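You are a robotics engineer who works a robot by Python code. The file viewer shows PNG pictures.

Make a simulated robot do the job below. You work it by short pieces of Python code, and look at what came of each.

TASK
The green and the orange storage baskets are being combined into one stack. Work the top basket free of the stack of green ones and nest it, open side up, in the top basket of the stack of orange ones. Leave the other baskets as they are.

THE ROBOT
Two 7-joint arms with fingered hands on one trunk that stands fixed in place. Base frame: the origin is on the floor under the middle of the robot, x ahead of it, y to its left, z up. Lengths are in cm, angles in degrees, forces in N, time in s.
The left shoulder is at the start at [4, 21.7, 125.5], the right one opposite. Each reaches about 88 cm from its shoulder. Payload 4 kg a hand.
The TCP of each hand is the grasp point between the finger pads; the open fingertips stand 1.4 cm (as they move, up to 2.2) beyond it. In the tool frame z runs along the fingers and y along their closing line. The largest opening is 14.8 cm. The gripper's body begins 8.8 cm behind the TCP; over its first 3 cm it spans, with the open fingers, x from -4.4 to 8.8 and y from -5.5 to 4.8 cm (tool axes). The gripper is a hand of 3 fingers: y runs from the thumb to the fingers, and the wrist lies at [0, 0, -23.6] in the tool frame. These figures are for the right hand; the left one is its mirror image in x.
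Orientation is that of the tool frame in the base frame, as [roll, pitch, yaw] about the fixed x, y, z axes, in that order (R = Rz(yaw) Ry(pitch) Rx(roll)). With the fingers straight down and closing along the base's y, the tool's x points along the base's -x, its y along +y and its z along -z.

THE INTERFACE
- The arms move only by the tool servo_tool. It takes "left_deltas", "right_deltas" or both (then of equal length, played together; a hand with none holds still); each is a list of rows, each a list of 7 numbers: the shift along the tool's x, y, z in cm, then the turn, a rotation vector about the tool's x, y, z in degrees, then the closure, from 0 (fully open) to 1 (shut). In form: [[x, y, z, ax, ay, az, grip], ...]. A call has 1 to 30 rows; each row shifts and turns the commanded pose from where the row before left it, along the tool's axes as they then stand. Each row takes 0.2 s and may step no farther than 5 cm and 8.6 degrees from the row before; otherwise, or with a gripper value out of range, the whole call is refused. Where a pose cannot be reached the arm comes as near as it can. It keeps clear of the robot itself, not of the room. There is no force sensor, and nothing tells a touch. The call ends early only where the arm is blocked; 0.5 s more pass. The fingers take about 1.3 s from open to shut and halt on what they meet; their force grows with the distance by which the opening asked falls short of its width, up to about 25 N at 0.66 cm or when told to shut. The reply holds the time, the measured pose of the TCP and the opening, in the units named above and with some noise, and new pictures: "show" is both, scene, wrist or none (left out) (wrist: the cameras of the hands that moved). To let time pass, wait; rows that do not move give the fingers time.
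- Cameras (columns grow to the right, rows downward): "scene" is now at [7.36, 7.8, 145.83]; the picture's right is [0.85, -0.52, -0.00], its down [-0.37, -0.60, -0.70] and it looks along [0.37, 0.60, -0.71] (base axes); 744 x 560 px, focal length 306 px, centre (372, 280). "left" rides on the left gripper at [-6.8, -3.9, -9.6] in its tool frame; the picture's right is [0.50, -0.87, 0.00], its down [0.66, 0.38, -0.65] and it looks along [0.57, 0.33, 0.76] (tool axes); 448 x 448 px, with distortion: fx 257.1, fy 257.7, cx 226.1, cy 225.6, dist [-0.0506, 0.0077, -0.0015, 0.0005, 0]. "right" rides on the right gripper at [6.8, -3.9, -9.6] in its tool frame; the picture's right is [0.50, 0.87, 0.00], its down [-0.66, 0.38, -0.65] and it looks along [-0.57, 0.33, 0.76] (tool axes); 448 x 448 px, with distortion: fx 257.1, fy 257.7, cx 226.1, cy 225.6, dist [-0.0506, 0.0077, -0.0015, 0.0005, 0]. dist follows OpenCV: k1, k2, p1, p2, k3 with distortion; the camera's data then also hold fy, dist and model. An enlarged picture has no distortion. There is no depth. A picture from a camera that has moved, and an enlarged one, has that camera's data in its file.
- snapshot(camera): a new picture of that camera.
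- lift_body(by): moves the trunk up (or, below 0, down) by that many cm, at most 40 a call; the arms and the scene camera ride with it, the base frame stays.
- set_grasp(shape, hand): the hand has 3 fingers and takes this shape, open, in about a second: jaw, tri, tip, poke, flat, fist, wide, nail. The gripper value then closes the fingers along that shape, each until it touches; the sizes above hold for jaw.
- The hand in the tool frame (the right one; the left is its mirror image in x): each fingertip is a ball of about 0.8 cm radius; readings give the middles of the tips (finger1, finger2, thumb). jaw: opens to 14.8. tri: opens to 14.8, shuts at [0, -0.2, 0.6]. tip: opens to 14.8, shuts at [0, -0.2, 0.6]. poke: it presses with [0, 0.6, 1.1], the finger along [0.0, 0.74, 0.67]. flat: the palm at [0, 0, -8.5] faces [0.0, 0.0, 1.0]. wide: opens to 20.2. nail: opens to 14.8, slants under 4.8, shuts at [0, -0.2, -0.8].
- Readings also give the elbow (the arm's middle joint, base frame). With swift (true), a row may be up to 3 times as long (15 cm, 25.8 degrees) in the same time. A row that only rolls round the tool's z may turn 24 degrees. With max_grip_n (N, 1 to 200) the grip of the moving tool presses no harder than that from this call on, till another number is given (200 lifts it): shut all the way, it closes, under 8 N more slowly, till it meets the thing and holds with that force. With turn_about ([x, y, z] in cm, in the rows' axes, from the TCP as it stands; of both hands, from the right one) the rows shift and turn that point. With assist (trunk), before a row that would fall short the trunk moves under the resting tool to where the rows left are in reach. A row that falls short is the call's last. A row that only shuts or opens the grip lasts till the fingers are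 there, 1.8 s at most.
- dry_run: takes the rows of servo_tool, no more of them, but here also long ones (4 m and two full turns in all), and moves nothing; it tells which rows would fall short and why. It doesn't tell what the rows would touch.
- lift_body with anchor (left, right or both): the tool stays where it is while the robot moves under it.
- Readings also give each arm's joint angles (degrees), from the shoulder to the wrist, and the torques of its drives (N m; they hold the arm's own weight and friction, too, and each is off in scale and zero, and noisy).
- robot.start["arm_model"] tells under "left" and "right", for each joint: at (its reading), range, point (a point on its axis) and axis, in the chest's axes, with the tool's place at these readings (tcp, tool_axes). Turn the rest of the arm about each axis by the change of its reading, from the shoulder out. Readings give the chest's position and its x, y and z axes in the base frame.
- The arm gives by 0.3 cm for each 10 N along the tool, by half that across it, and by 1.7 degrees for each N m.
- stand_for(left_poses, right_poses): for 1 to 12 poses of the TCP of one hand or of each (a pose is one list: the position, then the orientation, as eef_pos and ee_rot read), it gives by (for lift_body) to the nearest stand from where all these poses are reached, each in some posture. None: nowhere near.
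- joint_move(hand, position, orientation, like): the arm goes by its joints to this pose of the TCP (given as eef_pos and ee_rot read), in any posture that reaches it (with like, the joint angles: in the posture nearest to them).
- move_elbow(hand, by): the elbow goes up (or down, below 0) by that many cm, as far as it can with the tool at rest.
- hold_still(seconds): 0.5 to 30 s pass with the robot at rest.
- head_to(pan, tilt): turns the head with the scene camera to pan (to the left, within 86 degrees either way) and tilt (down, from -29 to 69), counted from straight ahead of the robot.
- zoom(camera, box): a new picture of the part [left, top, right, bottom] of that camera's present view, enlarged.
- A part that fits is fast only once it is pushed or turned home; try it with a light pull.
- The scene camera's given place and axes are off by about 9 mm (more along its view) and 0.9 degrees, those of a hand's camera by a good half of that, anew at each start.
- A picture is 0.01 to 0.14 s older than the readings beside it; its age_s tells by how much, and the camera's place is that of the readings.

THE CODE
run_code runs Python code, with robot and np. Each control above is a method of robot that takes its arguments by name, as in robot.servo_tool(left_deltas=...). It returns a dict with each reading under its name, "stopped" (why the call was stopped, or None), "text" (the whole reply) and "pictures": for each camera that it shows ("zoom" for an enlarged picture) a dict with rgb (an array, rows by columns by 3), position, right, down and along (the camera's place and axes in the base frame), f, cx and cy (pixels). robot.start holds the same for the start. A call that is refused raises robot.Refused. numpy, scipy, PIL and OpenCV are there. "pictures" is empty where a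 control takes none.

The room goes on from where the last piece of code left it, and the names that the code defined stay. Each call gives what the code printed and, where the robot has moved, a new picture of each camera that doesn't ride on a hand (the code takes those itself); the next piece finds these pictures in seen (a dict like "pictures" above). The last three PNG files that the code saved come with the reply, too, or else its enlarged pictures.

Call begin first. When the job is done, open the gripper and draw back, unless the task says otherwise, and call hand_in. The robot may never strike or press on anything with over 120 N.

Request:
begin()

```text
The code runs in /workdir/runs/start0.
time: 0.0
left_eef_pos: [30.16, 42.53, 122.73]
left_ee_rot: [180.0, -0.1, 180.0]
left_finger_gap: 14.79
left_shape: jaw
left_fingertips: [[-7.12, 4.09, 0.57], [7.1, 4.12, 0.53], [-0.04, -8.23, 0.64]]
left_joint angles: [108.8, -11.2, 66.2, 117.7, 12.5, 131.1, 108.1]
left_joint torques: [12.9, -1.33, -5.54, -2.31, -0.06, 0.04, -0.07]
left_elbow: [38.11, 17.25, 138.3]
right_eef_pos: [38.24, 3.16, 122.2]
right_ee_rot: [180.0, -0.1, -179.9]
right_finger_gap: 14.75
right_shape: jaw
right_fingertips: [[7.14, 4.15, 0.54], [-7.04, 4.05, 0.56], [0.03, -8.21, 0.55]]
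right_joint angles: [116.3, 9.4, -83.6, 100.0, -101.9, 117.2, 144.1]
right_joint torques: [15.48, 0.9, 5.36, -3.01, 0.14, -0.1, -0.05]
right_elbow: [36.6, -24.5, 141.95]
trunk travel left (down, up): [-42.5, 8.1]
chest position: [0.62, 0.08, 125.39]
chest axes: [[1.0, 0.0004, -0.0044], [-0.0004, 1.0, -0.0008], [0.0044, 0.0008, 1.0]]
head pan, tilt: [58.4, 45.2]
at 0 s; pictures: scene
```

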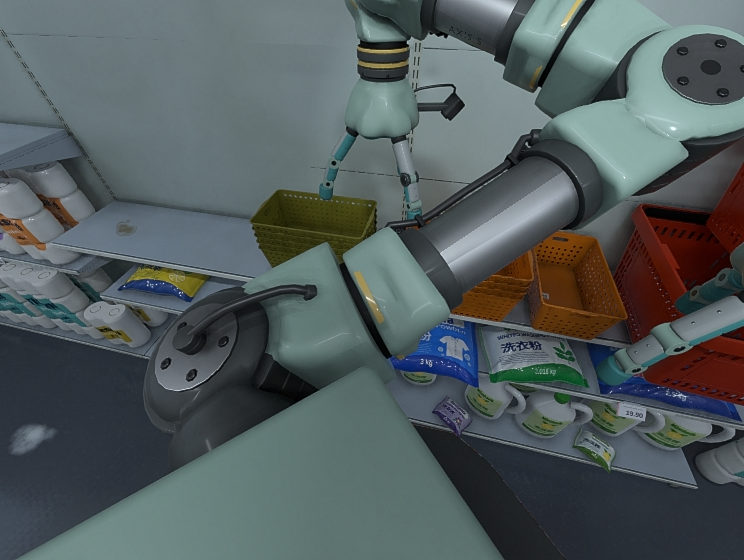

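```python
from PIL import Image
import json
def save(p,name):
    Image.fromarray(p['rgb']).save(name)
for k,v in robot.start.items():
    if k not in('pictures','text'): print(k,v)
for c in ['left','right']:
    r=robot.snapshot(camera=c)
    p=r['pictures'][c]; save(p,c+'.png')
    print({k:v for k,v in p.items() if k!='rgb'})
r=robot.zoom(camera='scene',box=[230,130,480,320]); save(r['pictures']['zoom'],'z.png')
```

```text
stopped None
time 0.0
left_eef_pos [30.16, 42.53, 122.73]
left_ee_rot [180.0, -0.1, 180.0]
left_finger_gap 14.79
left_shape jaw
left_fingertips [[-7.12, 4.09, 0.57], [7.1, 4.12, 0.53], [-0.04, -8.23, 0.64]]
left_joint angles [108.8, -11.2, 66.2, 117.7, 12.5, 131.1, 108.1]
left_joint torques [12.9, -1.33, -5.54, -2.31, -0.06, 0.04, -0.07]
left_elbow [38.11, 17.25, 138.3]
right_eef_pos [38.24, 3.16, 122.2]
right_ee_rot [180.0, -0.1, -179.9]
right_finger_gap 14.75
right_shape jaw
right_fingertips [[7.14, 4.15, 0.54], [-7.04, 4.05, 0.56], [0.03, -8.21, 0.55]]
right_joint angles [116.3, 9.4, -83.6, 100.0, -101.9, 117.2, 144.1]
right_joint torques [15.48, 0.9, 5.36, -3.01, 0.14, -0.1, -0.05]
right_elbow [36.6, -24.5, 141.95]
trunk travel left (down, up) [-42.5, 8.1]
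chest position [0.62, 0.08, 125.39]
chest axes [[1.0, 0.0004, -0.0044], [-0.0004, 1.0, -0.0008], [0.0044, 0.0008, 1.0]]
head pan, tilt [58.4, 45.2]
arm_model {'left': {'at': [108.84, -11.21, 66.22, 117.69, 12.5, 131.12, 108.13], 'range': [[-66.0, 170.0], [-23.0, 147.0], [-147.0, 147.0], [2.0, 144.0], [-164.0, 164.0], [-164.0, 164.0], [-172.0, 172.0]], 'point': [[3.45, 14.54, 0.11], [3.45, 21.55, 0.12], [13.61, 19.42, 3.63], [37.42, 17.14, 13.15], [36.39, 25.75, 16.75], [28.87, 42.46, 21.3], [28.91, 42.47, 15.8]], 'axis': [[0.0, -1.0, -0.0008], [-0.327, -0.0008, 0.945], [-0.927, 0.1946, -0.3206], [-0.3733, -0.3962, 0.8389], [0.3986, -0.885, -0.2406], [-0.2732, -0.8234, 0.4974], [-0.0078, -0.0008, 1.0]], 'slides': [False, False, False, False, False, False, False], 'tcp': [29.05, 42.48, -2.27], 'tool_axes': [[-1.0, -0.0002, -0.0078], [-0.0002, 1.0, 0.0008], [0.0078, 0.0008, -1.0]]}, 'right': {'at': [116.34, 9.36, -83.57, 100.01, -101.92, 117.24, 144.05], 'range': [[-66.0, 170.0], [-23.0, 147.0], [-147.0, 147.0], [2.0, 144.0], [-164.0, 164.0], [-164.0, 164.0], [-172.0, 172.0]], 'point': [[3.45, -14.74, 0.09], [3.45, -21.76, 0.08], [13.12, -23.54, 4.92], [35.96, -24.76, 16.72], [38.09, -15.9, 18.95], [36.95, 2.87, 20.73], [36.98, 2.88, 15.23]], 'axis': [[0.0, -1.0, -0.0008], [0.4475, 0.0007, -0.8943], [0.8824, -0.1629, 0.4414], [-0.461, -0.1112, 0.8804], [-0.0605, 0.9938, 0.0938], [-0.6979, 0.5085, -0.5043], [0.0069, 0.0012, -1.0]], 'slides': [False, False, False, False, False, False, False], 'tcp': [37.11, 2.9, -2.84], 'tool_axes': [[-1.0, -0.0007, -0.0069], [-0.0007, 1.0, 0.0012], [0.0069, 0.0012, -1.0]]}}
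{'position': array([ 36.81,  38.77, 132.5 ]), 'right': array([-0.4994, -0.8663,  0.0013]), 'down': array([-0.6551,  0.3786,  0.6538]), 'along': array([-0.567 ,  0.3257, -0.7566]), 'f': 257.1, 'cx': 226.1, 'cy': 225.6, 'fy': 257.7, 'dist': array([-0.0506,  0.0077, -0.0015,  0.0005,  0.    ]), 'model': 'radial', 'age_s': 0.022}
{'position': array([ 31.42,  -0.76, 131.8 ]), 'right': array([-0.5009,  0.8656,  0.0019]), 'down': array([0.6566, 0.3785, 0.6524]), 'along': array([ 0.564 ,  0.328 , -0.7578]), 'f': 257.1, 'cx': 226.1, 'cy': 225.6, 'fy': 257.7, 'dist': array([-0.0506,  0.0077, -0.0015,  0.0005,  0.    ]), 'model': 'radial', 'age_s': 0.03}
at 0 s; pictures: left.png, right.png, z.png
```

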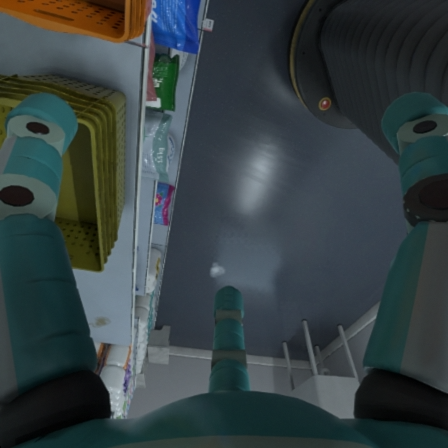

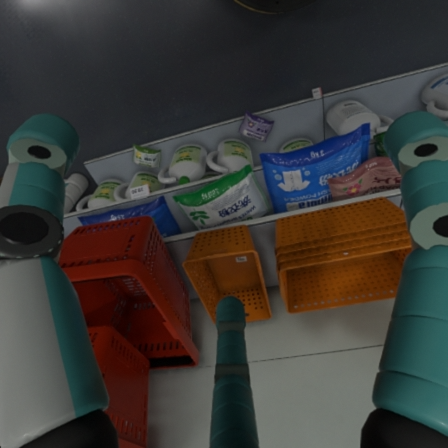

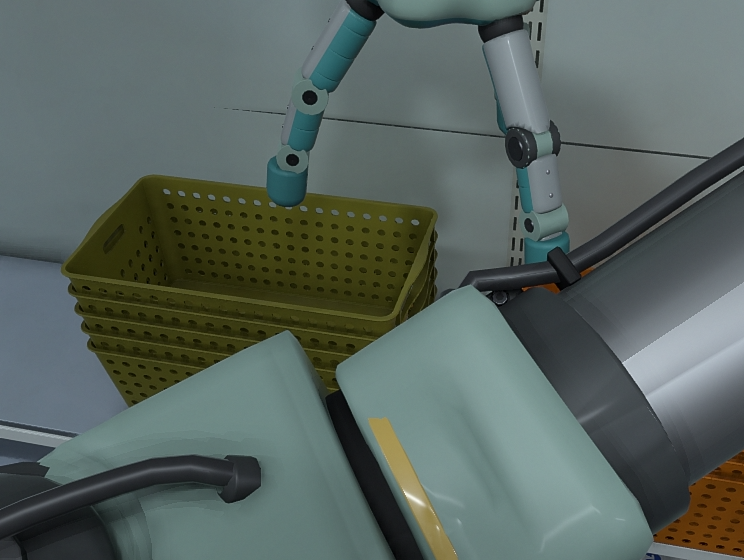

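```python
import cv2
from scipy.spatial.transform import Rotation as Rot
np.set_printoptions(precision=2,suppress=True,linewidth=160)
def ray(p,u,v):
    if p.get('dist') is not None:
        K=np.array([[p['f'],0,p['cx']],[0,p.get('fy',p['f']),p['cy']],[0,0,1]])
        x,y=cv2.undistortPoints(np.array([[[u,v]]],float),K,np.array(p['dist']))[0,0]
    else:
        x=(u-p['cx'])/p['f']; y=(v-p['cy'])/p.get('fy',p['f'])
    d=np.array(p['along'])+x*np.array(p['right'])+y*np.array(p['down'])
    return np.array(p['position'],float),d/np.linalg.norm(d)
def atz(p,u,v,z):
    o,d=ray(p,u,v); return o+d*(z-o[2])/d[2]
def tri(obs):
    A=np.zeros((3,3));b=np.zeros(3);R=[]
    for p,u,v in obs:
        o,d=ray(p,u,v);M=np.eye(3)-np.outer(d,d);A+=M;b+=M@o;R.append((o,M))
    x=np.linalg.solve(A,b)
    return x,[round(float(np.linalg.norm(M@(x-o))),2) for o,M in R]
def proj(p,X):
    X=np.atleast_2d(np.array(X,float))-np.array(p['position'])
    c=np.stack([X@p['right'],X@p['down'],X@p['along']],1)
    K=np.array([[p['f'],0,p['cx']],[0,p.get('fy',p['f']),p['cy']],[0,0,1]])
    d=np.array(p['dist']) if p.get('dist') is not None else np.zeros(5)
    return cv2.projectPoints(c,np.zeros(3),np.zeros(3),K,d)[0][:,0]
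P={}
P['s0']=robot.start['pictures']['scene']
P['l0']=robot.snapshot(camera='left')['pictures']['left']
P['r0']=robot.snapshot(camera='right')['pictures']['right']
r=robot.head_to(pan=10,tilt=35); P['s1']=r['pictures']['scene']; save(P['s1'],'a.png')
r=robot.head_to(pan=-50,tilt=30); P['s2']=r['pictures']['scene']; save(P['s2'],'b.png')
r=robot.head_to(pan=50,tilt=10); P['s3']=r['pictures']['scene']; save(P['s3'],'c.png')
print(r['text'])
```

```text
time: 5.4
left_eef_pos: [30.09, 42.71, 122.75]
left_ee_rot: [-179.9, -0.1, 180.0]
left_finger_gap: 14.79
left_shape: jaw
left_fingertips: [[-7.12, 4.09, 0.57], [7.1, 4.12, 0.53], [-0.04, -8.23, 0.64]]
left_joint angles: [108.8, -11.2, 66.3, 117.6, 12.4, 131.2, 108.2]
left_joint torques: [12.94, -1.46, -5.44, -2.35, -0.06, 0.0, -0.05]
left_elbow: [38.11, 17.25, 138.3]
right_eef_pos: [38.26, 3.13, 122.17]
right_ee_rot: [-179.9, -0.2, -179.9]
right_finger_gap: 14.75
right_shape: jaw
right_fingertips: [[7.14, 4.15, 0.54], [-7.04, 4.05, 0.56], [0.03, -8.21, 0.55]]
right_joint angles: [116.3, 9.4, -83.6, 100.0, -101.9, 117.3, 144.0]
right_joint torques: [15.45, 0.96, 5.24, -3.02, 0.15, -0.1, -0.06]
right_elbow: [36.6, -24.5, 141.95]
trunk travel left (down, up): [-42.5, 8.1]
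chest position: [0.62, 0.08, 125.39]
chest axes: [[1.0, 0.0, -0.0044], [0.0, 1.0, -0.0008], [0.0044, 0.0008, 1.0]]
head pan, tilt: [50.0, 10.1]
at 5 s; pictures: scene, a.png, b.png, c.png
```

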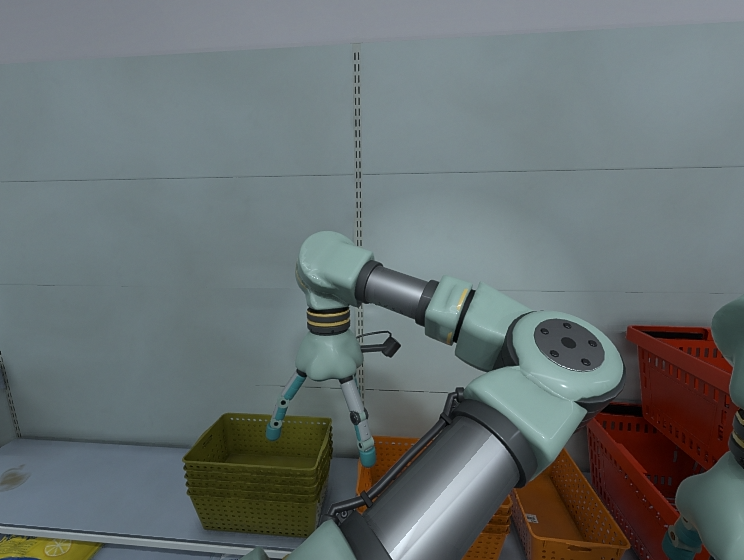

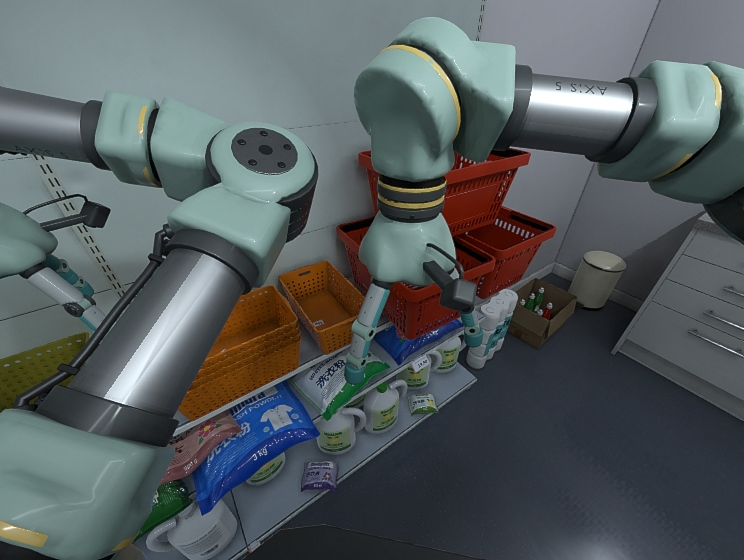

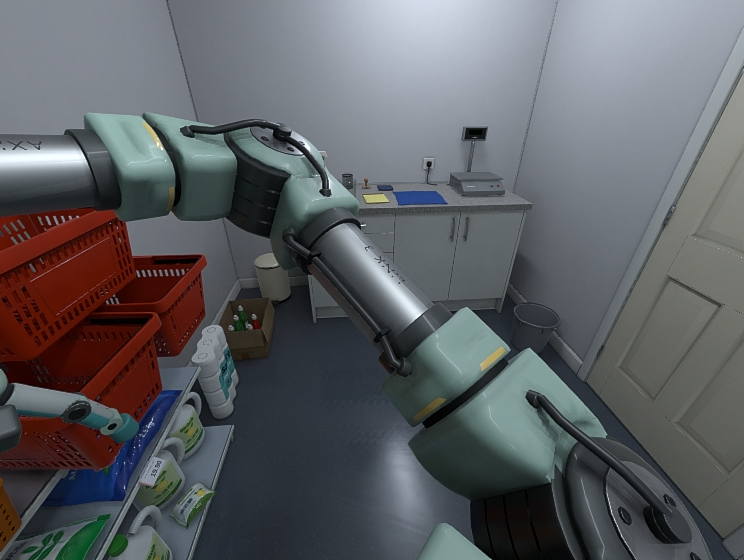

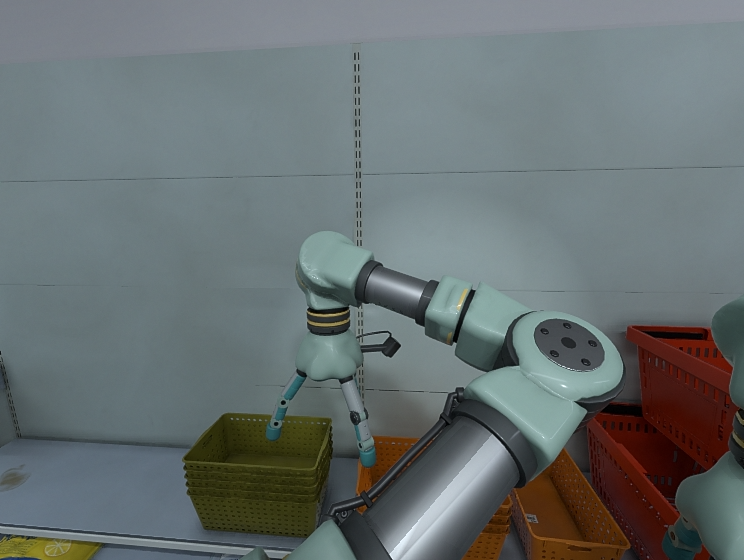

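```python
print('green front-left rim', tri([(P['s0'],251,221),(P['s3'],184,459),(P['l0'],102,270)]))
print('orange stack front-right rim', tri([(P['s1'],299,323),(P['r0'],277,265)]))
print('orange single FR', tri([(P['s0'],627,317),(P['s3'],630,545),(P['r0'],185,264)]))
print('orange single BR', tri([(P['s0'],597,236),(P['s1'],327,262),(P['r0'],218,326)]))
print('orange stack BR', tri([(P['s1'],272,286),(P['r0'],289,312)]))
for z in (85,90,95,100):
    print(z,[atz(P['s0'],*q,z) for q in [(251,221),(279,190),(377,201),(362,238)]])
```

```text
green front-left rim (array([ 15.44,  78.91, 101.6 ]), [0.28, 0.61, 0.56])
orange stack front-right rim (array([59.61, 26.98, 99.39]), [0.25, 0.25])
orange single FR (array([75.61, 13.73, 93.1 ]), [0.19, 0.63, 0.46])
orange single BR (array([92.69, 31.79, 95.43]), [0.81, 0.94, 0.31])
orange stack BR (array([ 70.01,  38.11, 100.87]), [0.23, 0.23])
85 [array([ 18.08, 105.58,  85.  ]), array([ 33.58, 120.95,  85.  ]), array([62.03, 93.62, 85.  ]), array([45.89, 77.09, 85.  ])]
90 [array([17.2 , 97.55, 90.  ]), array([ 31.42, 111.65,  90.  ]), array([57.54, 86.56, 90.  ]), array([42.72, 71.39, 90.  ])]
95 [array([16.32, 89.51, 95.  ]), array([ 29.27, 102.35,  95.  ]), array([53.05, 79.51, 95.  ]), array([39.56, 65.7 , 95.  ])]
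100 [array([ 15.44,  81.47, 100.  ]), array([ 27.11,  93.05, 100.  ]), array([ 48.55,  72.46, 100.  ]), array([ 36.39,  60.  , 100.  ])]
at 5 s; pictures: none, as the robot has not moved
```

```python
from scipy.optimize import least_squares
AM=robot.start['arm_model']
def state():
    return robot.hold_still(seconds=0.5)
S=robot.start
def fk(hand,q,st=None,pts=False):
    st=st or S
    m=AM[hand]; R=np.eye(3); t=np.zeros(3); out=[]
    for i in range(7):
        a=np.array(m['axis'][i]);a=a/np.linalg.norm(a);p=np.array(m['point'][i])
        out.append(R@p+t)
        Ri=Rot.from_rotvec(a*np.radians(q[i]-m['at'][i])).as_matrix()
        t=R@(p-Ri@p)+t; R=R@Ri
    C=np.array(st['chest axes']).T; c=np.array(st['chest position'])
    pos=C@(R@np.array(m['tcp'])+t)+c; Rt=C@R@np.array(m['tool_axes']).T
    if pts: return pos,Rt,np.array([C@o+c for o in out])
    return pos,Rt
def ik(hand,pos,R,q0,st=None,w=0.002):
    rg=np.array(AM[hand]['range'])
    def f(q):
        p,Rt=fk(hand,q,st)
        return np.r_[p-pos,np.degrees(Rot.from_matrix(R.T@Rt).as_rotvec())*0.5,w*(q-q0)]
    s=least_squares(f,np.clip(q0,rg[:,0]+3,rg[:,1]-3),bounds=(rg[:,0]+2,rg[:,1]-2))
    return s.x,np.linalg.norm(s.fun[:6])
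def rpy(R): return Rot.from_matrix(R).as_euler('xyz',degrees=True)
def RM(e): return Rot.from_euler('xyz',e,degrees=True).as_matrix()
def down(yang):
    # tool z down, tool y at heading yang
    y=np.array([np.cos(np.radians(yang)),np.sin(np.radians(yang)),0]);z=np.array([0,0,-1.])
    return np.stack([np.cross(y,z),y,z],1)
print(fk('left',S['left_joint angles'],pts=True))
rng=np.random.default_rng(0)
rg=np.array(AM['left']['range'])
for ya in (45,135,-45,-135):
    print('yang',ya)
    sols=[]
    for k in range(14):
        q,e=ik('left',np.array([28,70,120.]),down(ya),rng.uniform(rg[:,0],rg[:,1]))
        if e<0.1: sols.append((q,fk('left',q,pts=True)[2][3]))
    for q,el in sorted(sols,key=lambda s:s[1][0]): print('  ',q.round(0),el.round(0))
```

```text
(array([ 29.63,  42.58, 122.95]), array([[-1., -0.,  0.],
       [-0.,  1.,  0.],
       [-0.,  0., -1.]]), array([[  4.06,  14.62, 125.47],
       [  4.06,  21.63, 125.48],
       [ 14.24,  19.51, 128.94],
       [ 38.1 ,  17.25, 138.34],
       [ 37.08,  25.86, 141.94],
       [ 29.57,  42.57, 146.52],
       [ 29.58,  42.58, 141.02]]))
yang 45
   [  13.  107.   -5.   68. -126.  131.  154.] [  5.  57. 136.]
   [  8. 117. -18.  68. -99. 112. 160.] [  5.  55. 141.]
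   [   7.  117.  -19.   68.  155. -111.   53.] [  5.  55. 142.]
   [ -27.  145.  -61.   68. -147.  -83.   -1.] [ 18.  45. 150.]
   [ 147.   33.  112.   68. -135.  -85.   -7.] [ 21.  44. 150.]
   [ 145.   32.  110.   68. -130.  -87.   -9.] [ 22.  43. 149.]
   [137.  30. 101.  68.  10.  93. 110.] [ 25.  42. 147.]
   [ 128.   29.   91.   68.  -97. -102.  -18.] [ 28.  42. 144.]
yang 135
   [  14.  105.   -3.   68. -130.  134. -118.] [  5.  57. 135.]
   [ -19.  141.  -53.   68. -162.  -83.   99.] [ 15.  46. 150.]
   [ 130.   29.   93.   68.   18.  101. -170.] [ 28.  42. 145.]
   [ 130.   29.   93.   68.   18.  101. -170.] [ 28.  42. 145.]
   [ 117.   30.   79.   68.  -73. -118.   73.] [ 31.  42. 140.]
   [ 111.   31.   73.   68.  -60. -127.   77.] [ 31.  43. 137.]
yang -45
   [   7.  117.  -19.   68.  155. -111.  -37.] [  5.  55. 142.]
   [  7. 117. -19.  68. -97. 111.  71.] [  5.  55. 142.]
   [ -3. 129. -34.  68. -67.  93.  68.] [  8.  51. 147.]
   [ -19.  141.  -53.   68. -162.  -83.  -81.] [ 15.  46. 150.]
   [ -19.  141.  -53.   68. -162.  -83.  -81.] [ 15.  46. 150.]
   [ -19.  141.  -53.   68. -162.  -83.  -81.] [ 15.  46. 150.]
   [ 117.   30.   79.   68.  -74. -117. -107.] [ 31.  42. 140.]
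   [110.  32.  72.  68.  30. 129. -15.] [ 32.  43. 137.]
yang -135
   [  11.  112.  -13.   68. -110.  120.  -21.] [  4.  56. 139.]
   [  10.  113.  -14.   68.  152. -119. -121.] [  4.  56. 139.]
   [  13.  107.   -6.   68.  150. -130. -111.] [  5.  57. 136.]
   [   6.   96.   21.   68.  158. -162.  -85.] [  6.  58. 131.]
   [163.  40. 130.  68. -35.  83. -35.] [ 13.  47. 150.]
   [-27. 145. -61.  68. -15.  83. -48.] [ 18.  45. 150.]
   [143.  31. 107.  68.   3.  88. -63.] [ 23.  43. 149.]
   [ 131.   29.   94.   68. -102.  -99.  162.] [ 27.  42. 145.]
at 5 s; pictures: none, as the robot has not moved
```

```python
q,e=ik('left',np.array([18,58,128.]),down(-45),np.array([7,117,-19,85,-97,111,71.]))
print(q,e,fk('left',q,pts=True)[2])
try:
    r=robot.joint_move(hand='left',position=[18,58,128],orientation=list(rpy(down(-45))),like=list(q))
    print(r['text']); S=r
except robot.Refused as ex: print(ex)
r=robot.head_to(pan=55,tilt=35); P['s4']=r['pictures']['scene']
P['l1']=robot.snapshot(camera='left')['pictures']['left']; save(P['l1'],'a.png')
```

```text
[ 35.   134.75 -31.41  98.81 -92.52 117.47  80.72] 0.0005917754379893963 [[  4.06  14.62 125.47]
 [  4.07  21.63 125.47]
 [ -0.37  29.41 131.79]
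 [ -7.96  48.67 147.1 ]
 [ -0.17  53.2  149.75]
 [ 18.    58.   151.57]
 [ 18.    58.   146.07]]
it found no way there; nothing moved
at 7 s; pictures: scene, a.png
```

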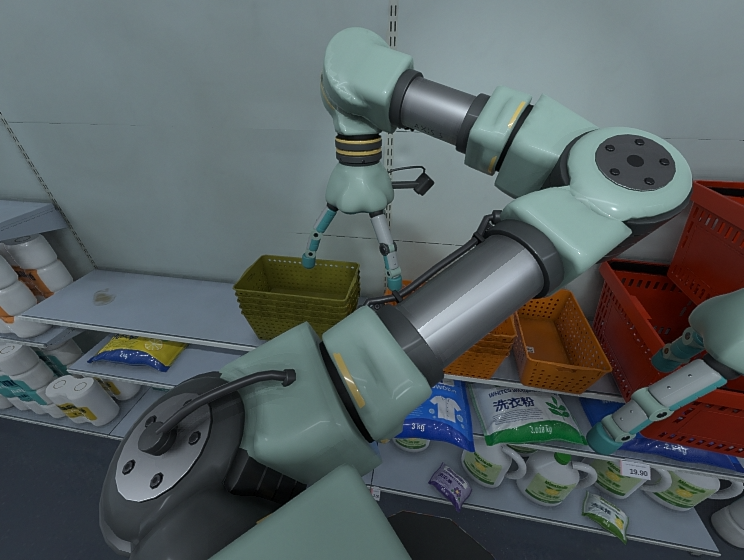

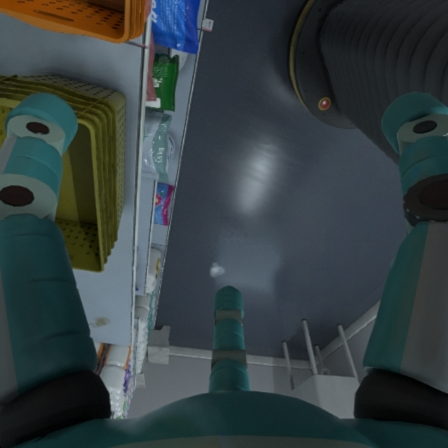

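```python
G={'left':0.,'right':0.}
def pose(hand,st=None):
    st=st or S
    return np.array(st[hand+'_eef_pos'],float),RM(st[hand+'_ee_rot'])
def rows_to(p0,R0,p1,R1,g,step=3.,astep=6.,n=None):
    rv=Rot.from_matrix(R0.T@R1).as_rotvec(degrees=True)
    if n is None: n=max(1,int(np.ceil(max(np.linalg.norm(p1-p0)/step,np.linalg.norm(rv)/astep))))
    rows=[];R=R0
    for i in range(n):
        d=R.T@(p1-p0)/n
        rows.append([float(x) for x in np.r_[d,rv/n,g]])
        R=R@Rot.from_rotvec(rv/n,degrees=True).as_matrix()
    return rows
def brief(r,hand):
    print(hand,'t',r['time'],'pos',r[hand+'_eef_pos'],'rot',r[hand+'_ee_rot'],'gap',r[hand+'_finger_gap'],'q',r[hand+'_joint angles'],'elb',r[hand+'_elbow'],'stopped',r['stopped'])
def move(hand,p1,R1=None,g=None,step=3.,astep=6.,n=None,dry=False,**kw):
    global S
    p0,R0=pose(hand)
    if R1 is None: R1=R0
    if g is None: g=G[hand]
    rows=rows_to(p0,R0,np.array(p1,float),R1,g,step,astep,n)
    if dry:
        rr=rows if len(rows)<=30 else rows_to(p0,R0,np.array(p1,float),R1,g,n=30)
        r=robot.dry_run(**{hand+'_deltas':rr}); print(r['text']); return r
    G[hand]=g
    for i in range(0,len(rows),30):
        r=robot.servo_tool(**{hand+'_deltas':rows[i:i+30]},**kw); S=r
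        if r['stopped']: break
    brief(r,hand); return r
def snap(c,name=None,f=None):
    p=robot.snapshot(camera=c)['pictures'][c]
    if name: P[name]=p
    if f: save(p,f)
    return p
def zoom(c,box,name=None,f=None):
    p=robot.zoom(camera=c,box=list(box))['pictures']['zoom']
    if name: P[name]=p
    if f: save(p,f)
    return p
S=state()
move('left',[30,66,124],down(45),dry=True)
```

```text
every row is in reach
left fingertips at the last pose, as now bent (base frame): [[37.8, 63.7, 123.6], [27.8, 73.8, 123.6], [24.1, 60.1, 123.6]]
at 7 s; pictures: scene
```

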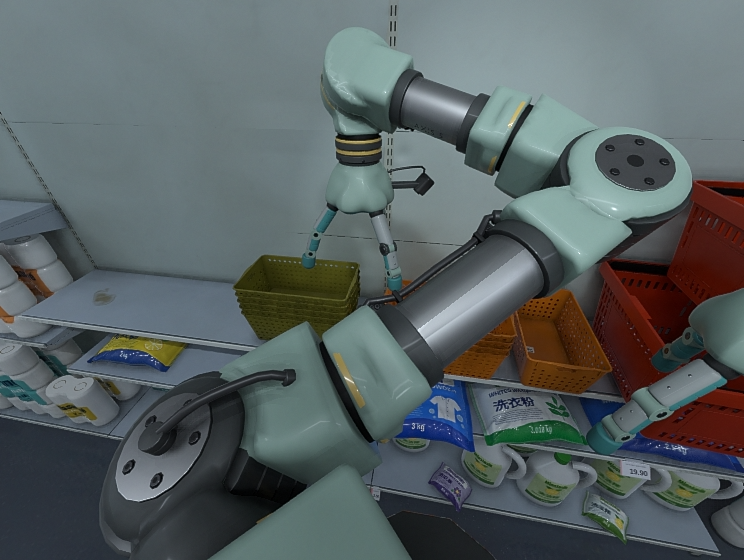

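```python
move('left',[34,62,120],down(45))
snap('left','l2','a.png')
zoom('scene',[220,230,400,365],'z1','b.png');
```

```text
left t 10.3 pos [33.9, 61.9, 120.27] rot [179.8, -0.1, 135.1] gap 14.79 q [112.9, 15.4, 78.7, 81.3, 27.8, 120.6, 83.5] elb [35.32, 34.27, 139.42] stopped None
at 10 s; pictures: scene, a.png, b.png
```

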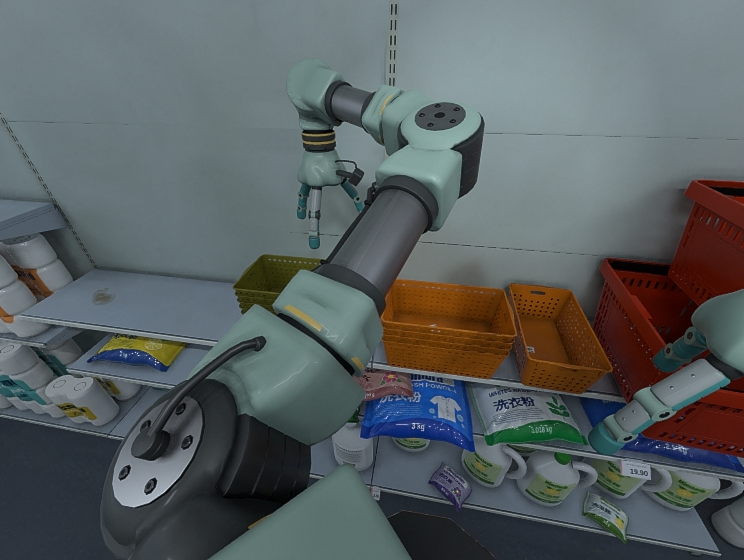

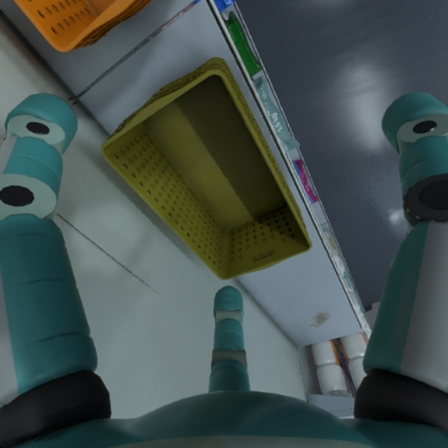

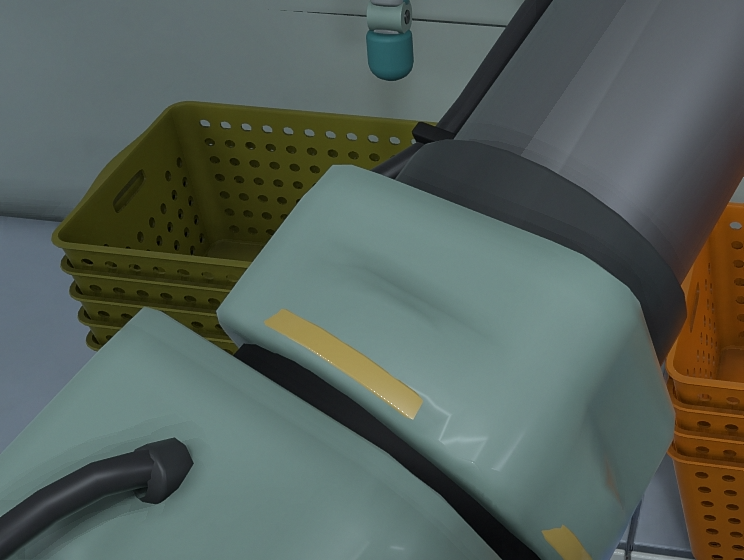

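```python
zoom('left',[85,45,325,285],'zl2','a.png')
zoom('scene',[370,265,530,385],'z2','b.png')
zoom('right',[250,170,430,350],'zr0','c.png');
```

```text
at 10 s; pictures: a.png, b.png, c.png
```

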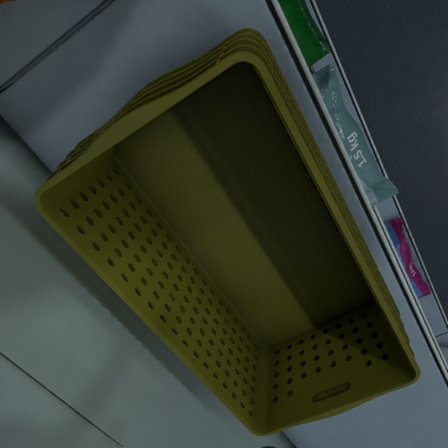

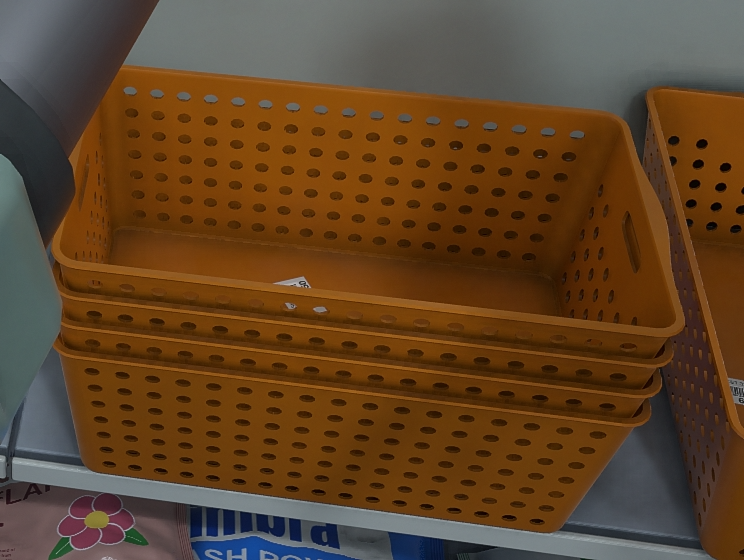

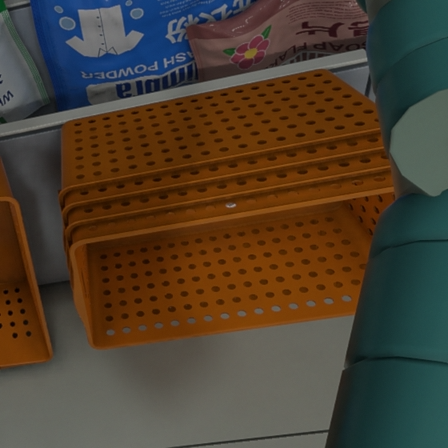

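```python
U=np.array([0.7071,-0.7071,0]);W=np.array([0.7071,0.7071,0]);Z=np.array([0,0,1.])
def zshot(hand,name,X,margin=20,f=None):
    p=snap(hand,name+'_full')
    uv=proj(p,X); lo=uv.min(0)-margin; hi=uv.max(0)+margin
    c=(lo+hi)/2; h=min(max(hi-lo)/2,223); c=np.clip(c,h,448-h)
    z=zoom(hand,[int(c[0]-h),int(c[1]-h),int(c[0]-h)+int(2*h),int(c[1]-h)+int(2*h)],name,f)
    z['hand']=pose(hand); return z
GC=np.array([31.4,75.3,101]); OC=np.array([54.5,43,100])
def rect(C,L=30,Wd=17): return np.array([C+a*U*L/2+b*W*Wd/2 for a,b in[(-1,-1),(1,-1),(1,1),(-1,1)]])
P['zl2']['hand']=pose('left')
move('left',[20,68,120],down(-45)); zshot('left','zl3',rect(GC),f='a.png')
move('left',[24,80,120],down(-120)); zshot('left','zl4',rect(GC),f='b.png')
move('left',[42,52,122],down(-120)); zshot('left','zl5',rect(OC),f='c.png');
```

```text
left t 14.3 pos [19.95, 67.92, 119.82] rot [179.9, 0.2, 45.0] gap 14.79 q [142.7, 27.0, 92.4, 84.6, 14.0, 85.1, 8.8] elb [23.08, 40.79, 150.04] stopped None
left t 17.7 pos [24.25, 80.28, 120.28] rot [-179.9, -0.1, -30.1] gap 14.79 q [142.1, 56.0, 111.7, 23.2, -18.9, 115.6, -54.3] elb [15.91, 53.45, 139.3] stopped None
left t 20.7 pos [41.74, 51.93, 121.93] rot [-180.0, 0.0, -29.9] gap 14.79 q [142.9, 7.3, 125.0, 84.8, 4.7, 81.5, -24.7] elb [26.93, 28.72, 153.08] stopped None
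at 21 s; pictures: scene, a.png, b.png, c.png
```

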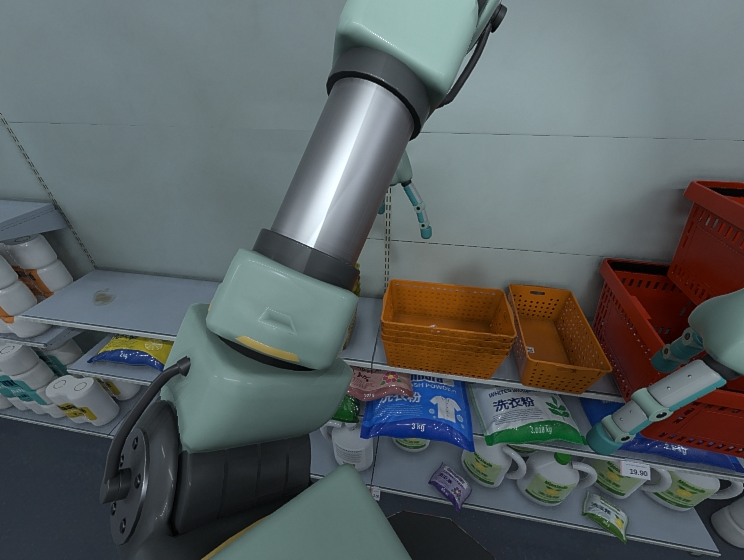

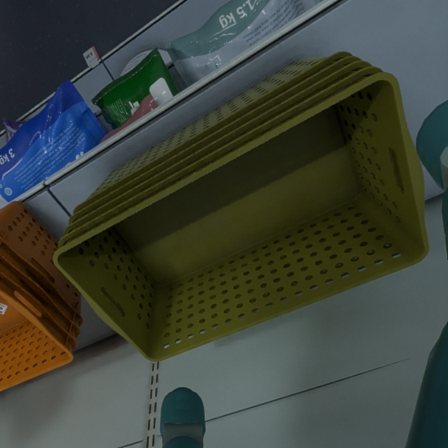

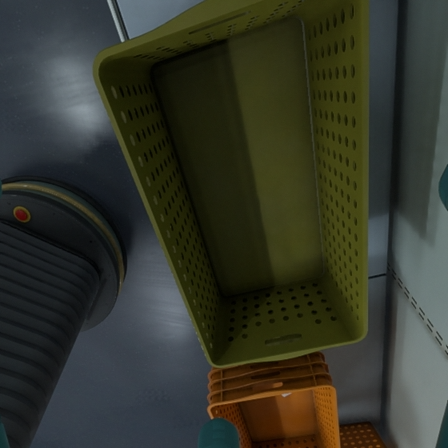

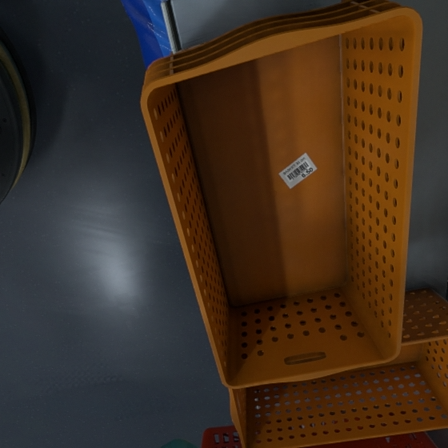

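```python
move('left',[44,38,122],down(-45)); zshot('left','zl6',rect(OC),f='a.png')
move('left',[56,30,124],down(45)); zshot('left','zl7',rect(OC),f='b.png');
```

```text
left t 24.4 pos [43.89, 37.82, 121.8] rot [-179.8, 0.1, 44.9] gap 14.79 q [134.4, -17.4, 115.2, 98.2, 20.9, 93.0, 40.6] elb [30.46, 13.18, 149.56] stopped None
left t 28.5 pos [56.34, 29.91, 123.96] rot [179.9, 0.0, 134.9] gap 14.79 q [129.7, -16.1, 124.6, 68.3, 14.0, 105.6, 152.4] elb [32.57, 13.8, 147.42] stopped None
at 29 s; pictures: scene, a.png, b.png
```

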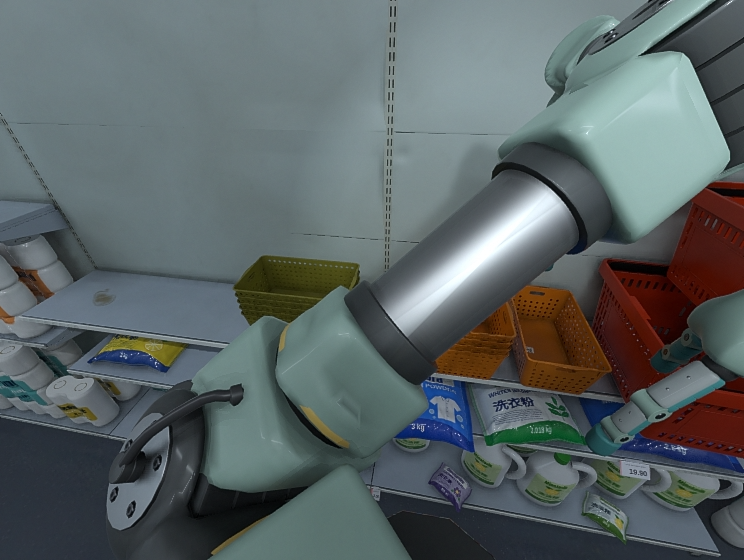

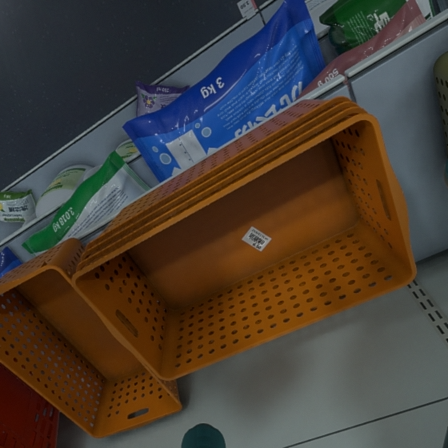

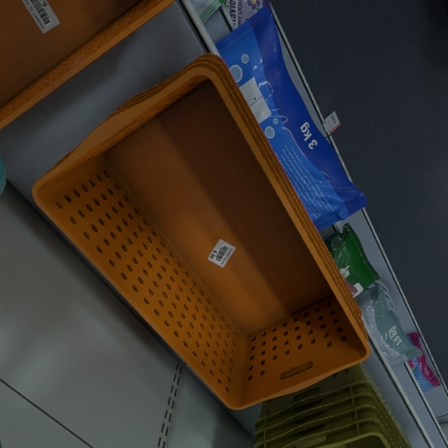

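```python
gobs={'FL':[('zl2',419,377),('zl3',393,76),('zl4',96,58)],'FR':[('zl2',252,50),('zl3',53,258),('zl4',214,366)],
'BR':[('zl2',35,198),('zl3',153,361),('zl4',366,339)],'BL':[('zl2',257,435),('zl3',427,254)]}
oobs={'FL':[('zl5',143,90),('zl6',373,116),('zl7',369,355)],'FR':[('zl5',227,387),('zl6',75,283),('zl7',213,66)],
'BR':[('zl5',398,357),('zl6',165,380),('zl7',33,191)],'BL':[('zl5',418,13),('zl6',415,276),('zl7',234,409)]}
res={}
for nm,ob in(('g',gobs),('o',oobs)):
    C={}
    for k,o in ob.items():
        x,e=tri([(P[a],u,v) for a,u,v in o]); C[k]=x; print(nm,k,x,e)
    res[nm]=C
    d=(C['FR']-C['FL']+C['BR']-C['BL'])/2; d2=(C['BL']-C['FL']+C['BR']-C['FR'])/2
    print('centre',sum(C.values())/4,'L',np.linalg.norm(d),'ang',np.degrees(np.arctan2(d[1],d[0])),'W',np.linalg.norm(d2),np.degrees(np.arctan2(d2[1],d2[0])))
print('sticker',tri([(P['zl5'],298,171),(P['zl6'],257,239),(P['zl7'],222,253)]))
print('o floor BL',tri([(P['zl5'],343,36),(P['zl6'],357,221),(P['zl7'],249,336)]))
print('o floor BR',tri([(P['zl5'],344,287),(P['zl6'],169,312),(P['zl7'],105,154)]))
print('g floor BL',tri([(P['zl2'],268,347),(P['zl3'],360,193),(P['zl4'],302,16)]))
print('g floor BR',tri([(P['zl2'],113,148),(P['zl3'],158,285),(P['zl4'],322,279)]))
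print('g floor FL',tri([(P['zl2'],377,300),(P['zl4'],152,67)]))
```

```text
g FL [14.12 81.33 99.42] [0.4, 0.35, 0.28]
g FR [35.74 59.61 99.49] [0.37, 0.21, 0.22]
g BR [48.09 72.06 99.5 ] [0.41, 0.22, 0.4]
g BL [26.3  94.17 98.91] [0.07, 0.07]
centre [31.06 76.79 99.33] L 30.84250792523624 ang -45.27586564537072 W 17.613740650932215 45.86870522168533
o FL [40.1  50.5  97.59] [0.25, 0.25, 0.34]
o FR [61.34 28.98 97.66] [0.32, 0.46, 0.74]
o BR [74.01 41.25 97.31] [0.41, 0.06, 0.42]
o BL [52.31 62.6  97.63] [0.47, 0.33, 0.22]
centre [56.94 45.83 97.55] L 30.34164849318752 ang -44.95175585815019 W 17.411128927006686 44.41271269462998
sticker (array([57.52, 48.88, 86.18]), [0.34, 0.17, 0.36])
o floor BL (array([52.07, 59.38, 87.58]), [1.12, 0.47, 0.69])
o floor BR (array([71.13, 40.7 , 86.74]), [0.34, 0.12, 0.4])
g floor BL (array([26.21, 90.92, 88.28]), [0.37, 0.25, 0.53])
g floor BR (array([45.36, 71.56, 88.54]), [0.24, 0.26, 0.4])
g floor FL (array([16.5 , 80.99, 88.16]), [0.48, 0.48])
at 29 s; pictures: none, as the robot has not moved
```

```python
def corr(p,c):
    # c: offset (tool frame) 3 + rotvec deg 3
    R=p['hand'][1]; dR=R@Rot.from_rotvec(c[3:],degrees=True).as_matrix()@R.T
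    q=dict(p); q['position']=np.array(p['position'])+R@c[:3]
    for k in('right','down','along'): q[k]=dR@np.array(p[k])
    return q
def corners(b,L,Wd):
    a=np.radians(b[3]);u=np.array([np.cos(a),np.sin(a),0]);w=np.array([-np.sin(a),np.cos(a),0])
    return {k:np.array(b[:3])+s*u*L/2+t*w*Wd/2 for k,(s,t) in {'FL':(-1,-1),'FR':(1,-1),'BR':(1,1),'BL':(-1,1)}.items()}
extra=[[('zl5',298,171),('zl6',257,239),('zl7',222,253)],[('zl2',268,347),('zl3',360,193),('zl4',302,16)],[('zl2',113,148),('zl3',158,285),('zl4',322,279)],
 [('zl5',305,358),('zl6',126,324)],[('zl6',385,200),('zl7',296,370)],[('zl2',331,393),('zl3',397,170),('zl4',216,23)],[('zl3',113,301),('zl4',283,340)]]
ex0=[tri([(P[a],u,v) for a,u,v in o])[0] for o in extra]
def f(x):
    c=x[:6];r=[c[:3]/0.35,c[3:]/0.35]
    Q={k:corr(P[k],c) for k in['zl2','zl3','zl4','zl5','zl6','zl7']}
    for ob,b in((gobs,x[6:10]),(oobs,x[10:14])):
        C=corners(b,x[14],x[15])
        for k,o in ob.items():
            for a,u,v in o: r.append((proj(Q[a],C[k])[0]-[u,v])/2)
    for i,o in enumerate(extra):
        for a,u,v in o: r.append((proj(Q[a],x[16+3*i:19+3*i])[0]-[u,v])/2)
    return np.concatenate(r)
x0=np.r_[np.zeros(6),31,76.8,99.3,-45,56.9,45.8,97.5,-45,30.5,17.5,np.concatenate(ex0)]
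s=least_squares(f,x0,loss='soft_l1'); x=s.x
cov=np.linalg.inv(s.jac.T@s.jac); sd=np.sqrt(np.diag(cov))
print(x[:16]);print(sd[:16]);print(x[16:].reshape(-1,3));print(np.sqrt(np.mean(s.fun**2))*2)
CL=x[:6].copy(); GB=x[6:10].copy(); OB=x[10:14].copy(); BL_,BW_=x[14:16]
def overlay(p,pts,f,sc=2,closed=True):
    im=cv2.resize(p['rgb'],None,fx=sc,fy=sc,interpolation=cv2.INTER_CUBIC)
    for q in pts:
        uv=proj(p,q)*sc
        cv2.polylines(im,[uv.astype(np.int32)],closed,(255,0,255),1)
    Image.fromarray(im).save(f)
overlay(corr(P['zl3'],CL),[list(corners(GB,BL_,BW_).values())],'a.png')
overlay(P['z2'],[list(corners(OB,BL_,BW_).values())],'b.png',1)
overlay(P['zr0'],[list(corners(OB,BL_,BW_).values())],'c.png',1)
```

```text
[ -0.07   0.31   0.01  -0.09   0.05   0.02  31.15  76.46  99.74 -45.11  57.    45.62  97.69 -45.24  30.35  17.3 ]
[0.27 0.22 0.35 0.22 0.24 0.33 0.07 0.1  0.62 0.4  0.12 0.1  0.67 0.41 0.47 0.29]
[[57.58 48.68 86.44]
 [26.34 90.64 88.6 ]
 [45.32 71.39 88.96]
 [67.77 34.85 95.46]
 [46.54 56.23 95.63]
 [20.37 86.66 98.08]
 [41.44 65.85 97.9 ]]
1.3494800369506073
at 29 s; pictures: a.png, b.png, c.png
```

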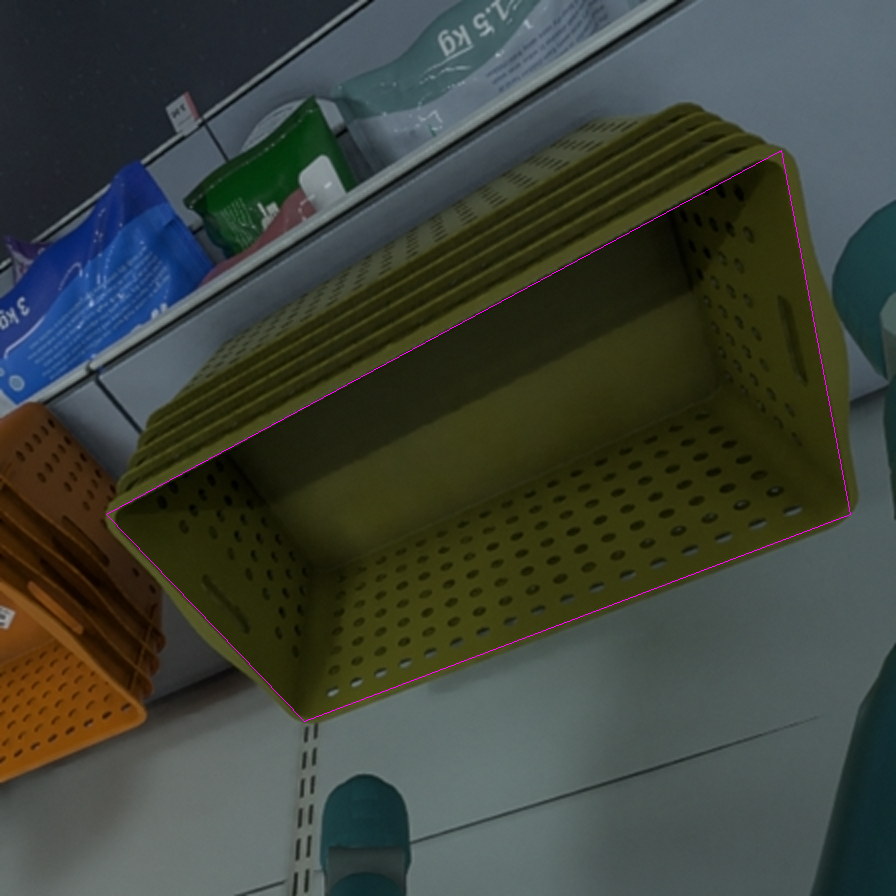

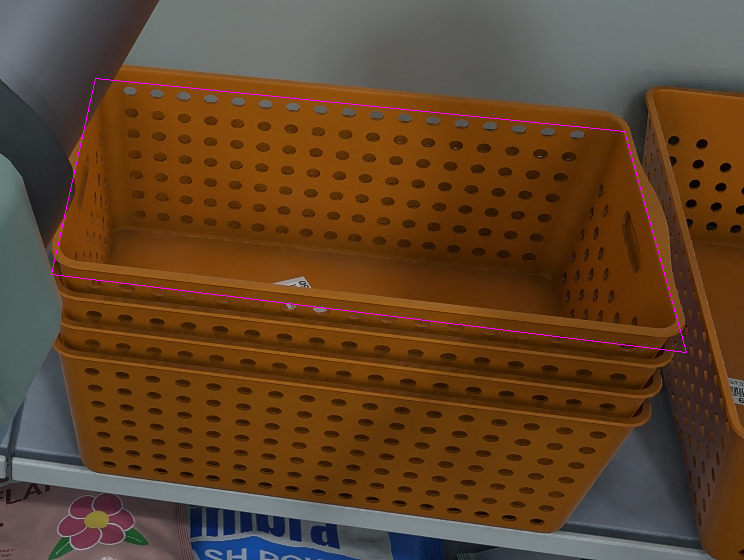

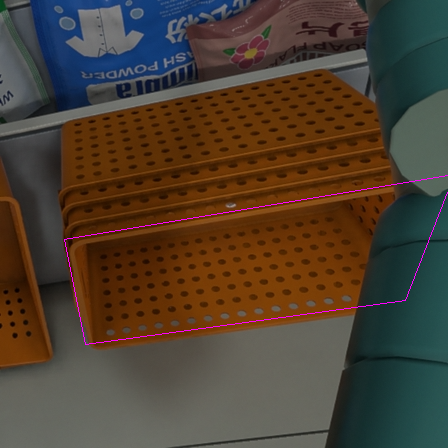

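```python
move('left',[40,55,120],down(-45))
move('left',[29.6,74.9,114],down(-135))
def campose(hand,cpos,target,flip=True,roll=0):
    a=np.array(target,float)-cpos;a/=np.linalg.norm(a)
    d=(Z if flip else -Z);d=d-a*(d@a);d/=np.linalg.norm(d)
    d=Rot.from_rotvec(a*roll,degrees=True).apply(d)
    r=np.cross(d,a)
    if hand=='right': T=np.array([[0.5,0.866,0],[-0.655,0.378,-0.654],[-0.566,0.327,0.756]]).T;o=np.array([6.8,-3.9,-9.6])
    else: T=np.array([[0.5,-0.866,0],[0.655,0.378,-0.654],[0.566,0.327,0.756]]).T;o=np.array([-6.8,-3.9,-9.6])
    R=Rot.from_matrix(np.stack([r,d,a],1)@T.T).as_matrix()
    return np.array(cpos)-R@o,R
pv,Rv=campose('right',np.array([24,32,106.]),[27,69,99])
print(pv,rpy(Rv),Rv)
print(ik('right',pv,Rv,np.array(S['right_joint angles']),S))
move('right',pv,Rv,dry=True);
```

```text
left t 32.1 pos [39.87, 55.12, 120.06] rot [-179.9, 0.0, 45.1] gap 14.79 q [145.3, 13.5, 127.6, 84.7, 0.3, 76.5, 52.9] elb [25.31, 32.51, 153.22] stopped None
left t 35.8 pos [29.44, 75.01, 113.85] rot [179.9, -0.2, -45.0] gap 14.79 q [147.7, 46.4, 126.7, 55.5, -19.9, 83.2, -45.9] elb [17.8, 49.67, 144.19] stopped None
[ 25.    44.07 103.36] [ 158.34   32.6  -131.04] [[-0.55 -0.83  0.05]
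 [-0.64  0.46  0.62]
 [-0.54  0.31 -0.78]]
(array([  74.72,  -21.  ,  -89.99,   93.67, -141.84,   63.72,  135.59]), np.float64(7.757260858293346))
right hand would fall short: row 12, 13, 14, 15, 16 (row 12: joint 2 at its end (1 is at the shoulder); short by 1.1 cm and 2.0 degrees; no clear posture reaches the last pose from here; it does with the tool turned by [29.0, 4.0, 5.0] degrees about the base axes; with assist the robot looks for a place from which the rows are in reach)
right fingertips at the last pose, as now bent (base frame): [[17.5, 41.7, 100.6], [25.4, 50.7, 108.2], [31.7, 40.5, 100.6]]
at 36 s; pictures: scene
```

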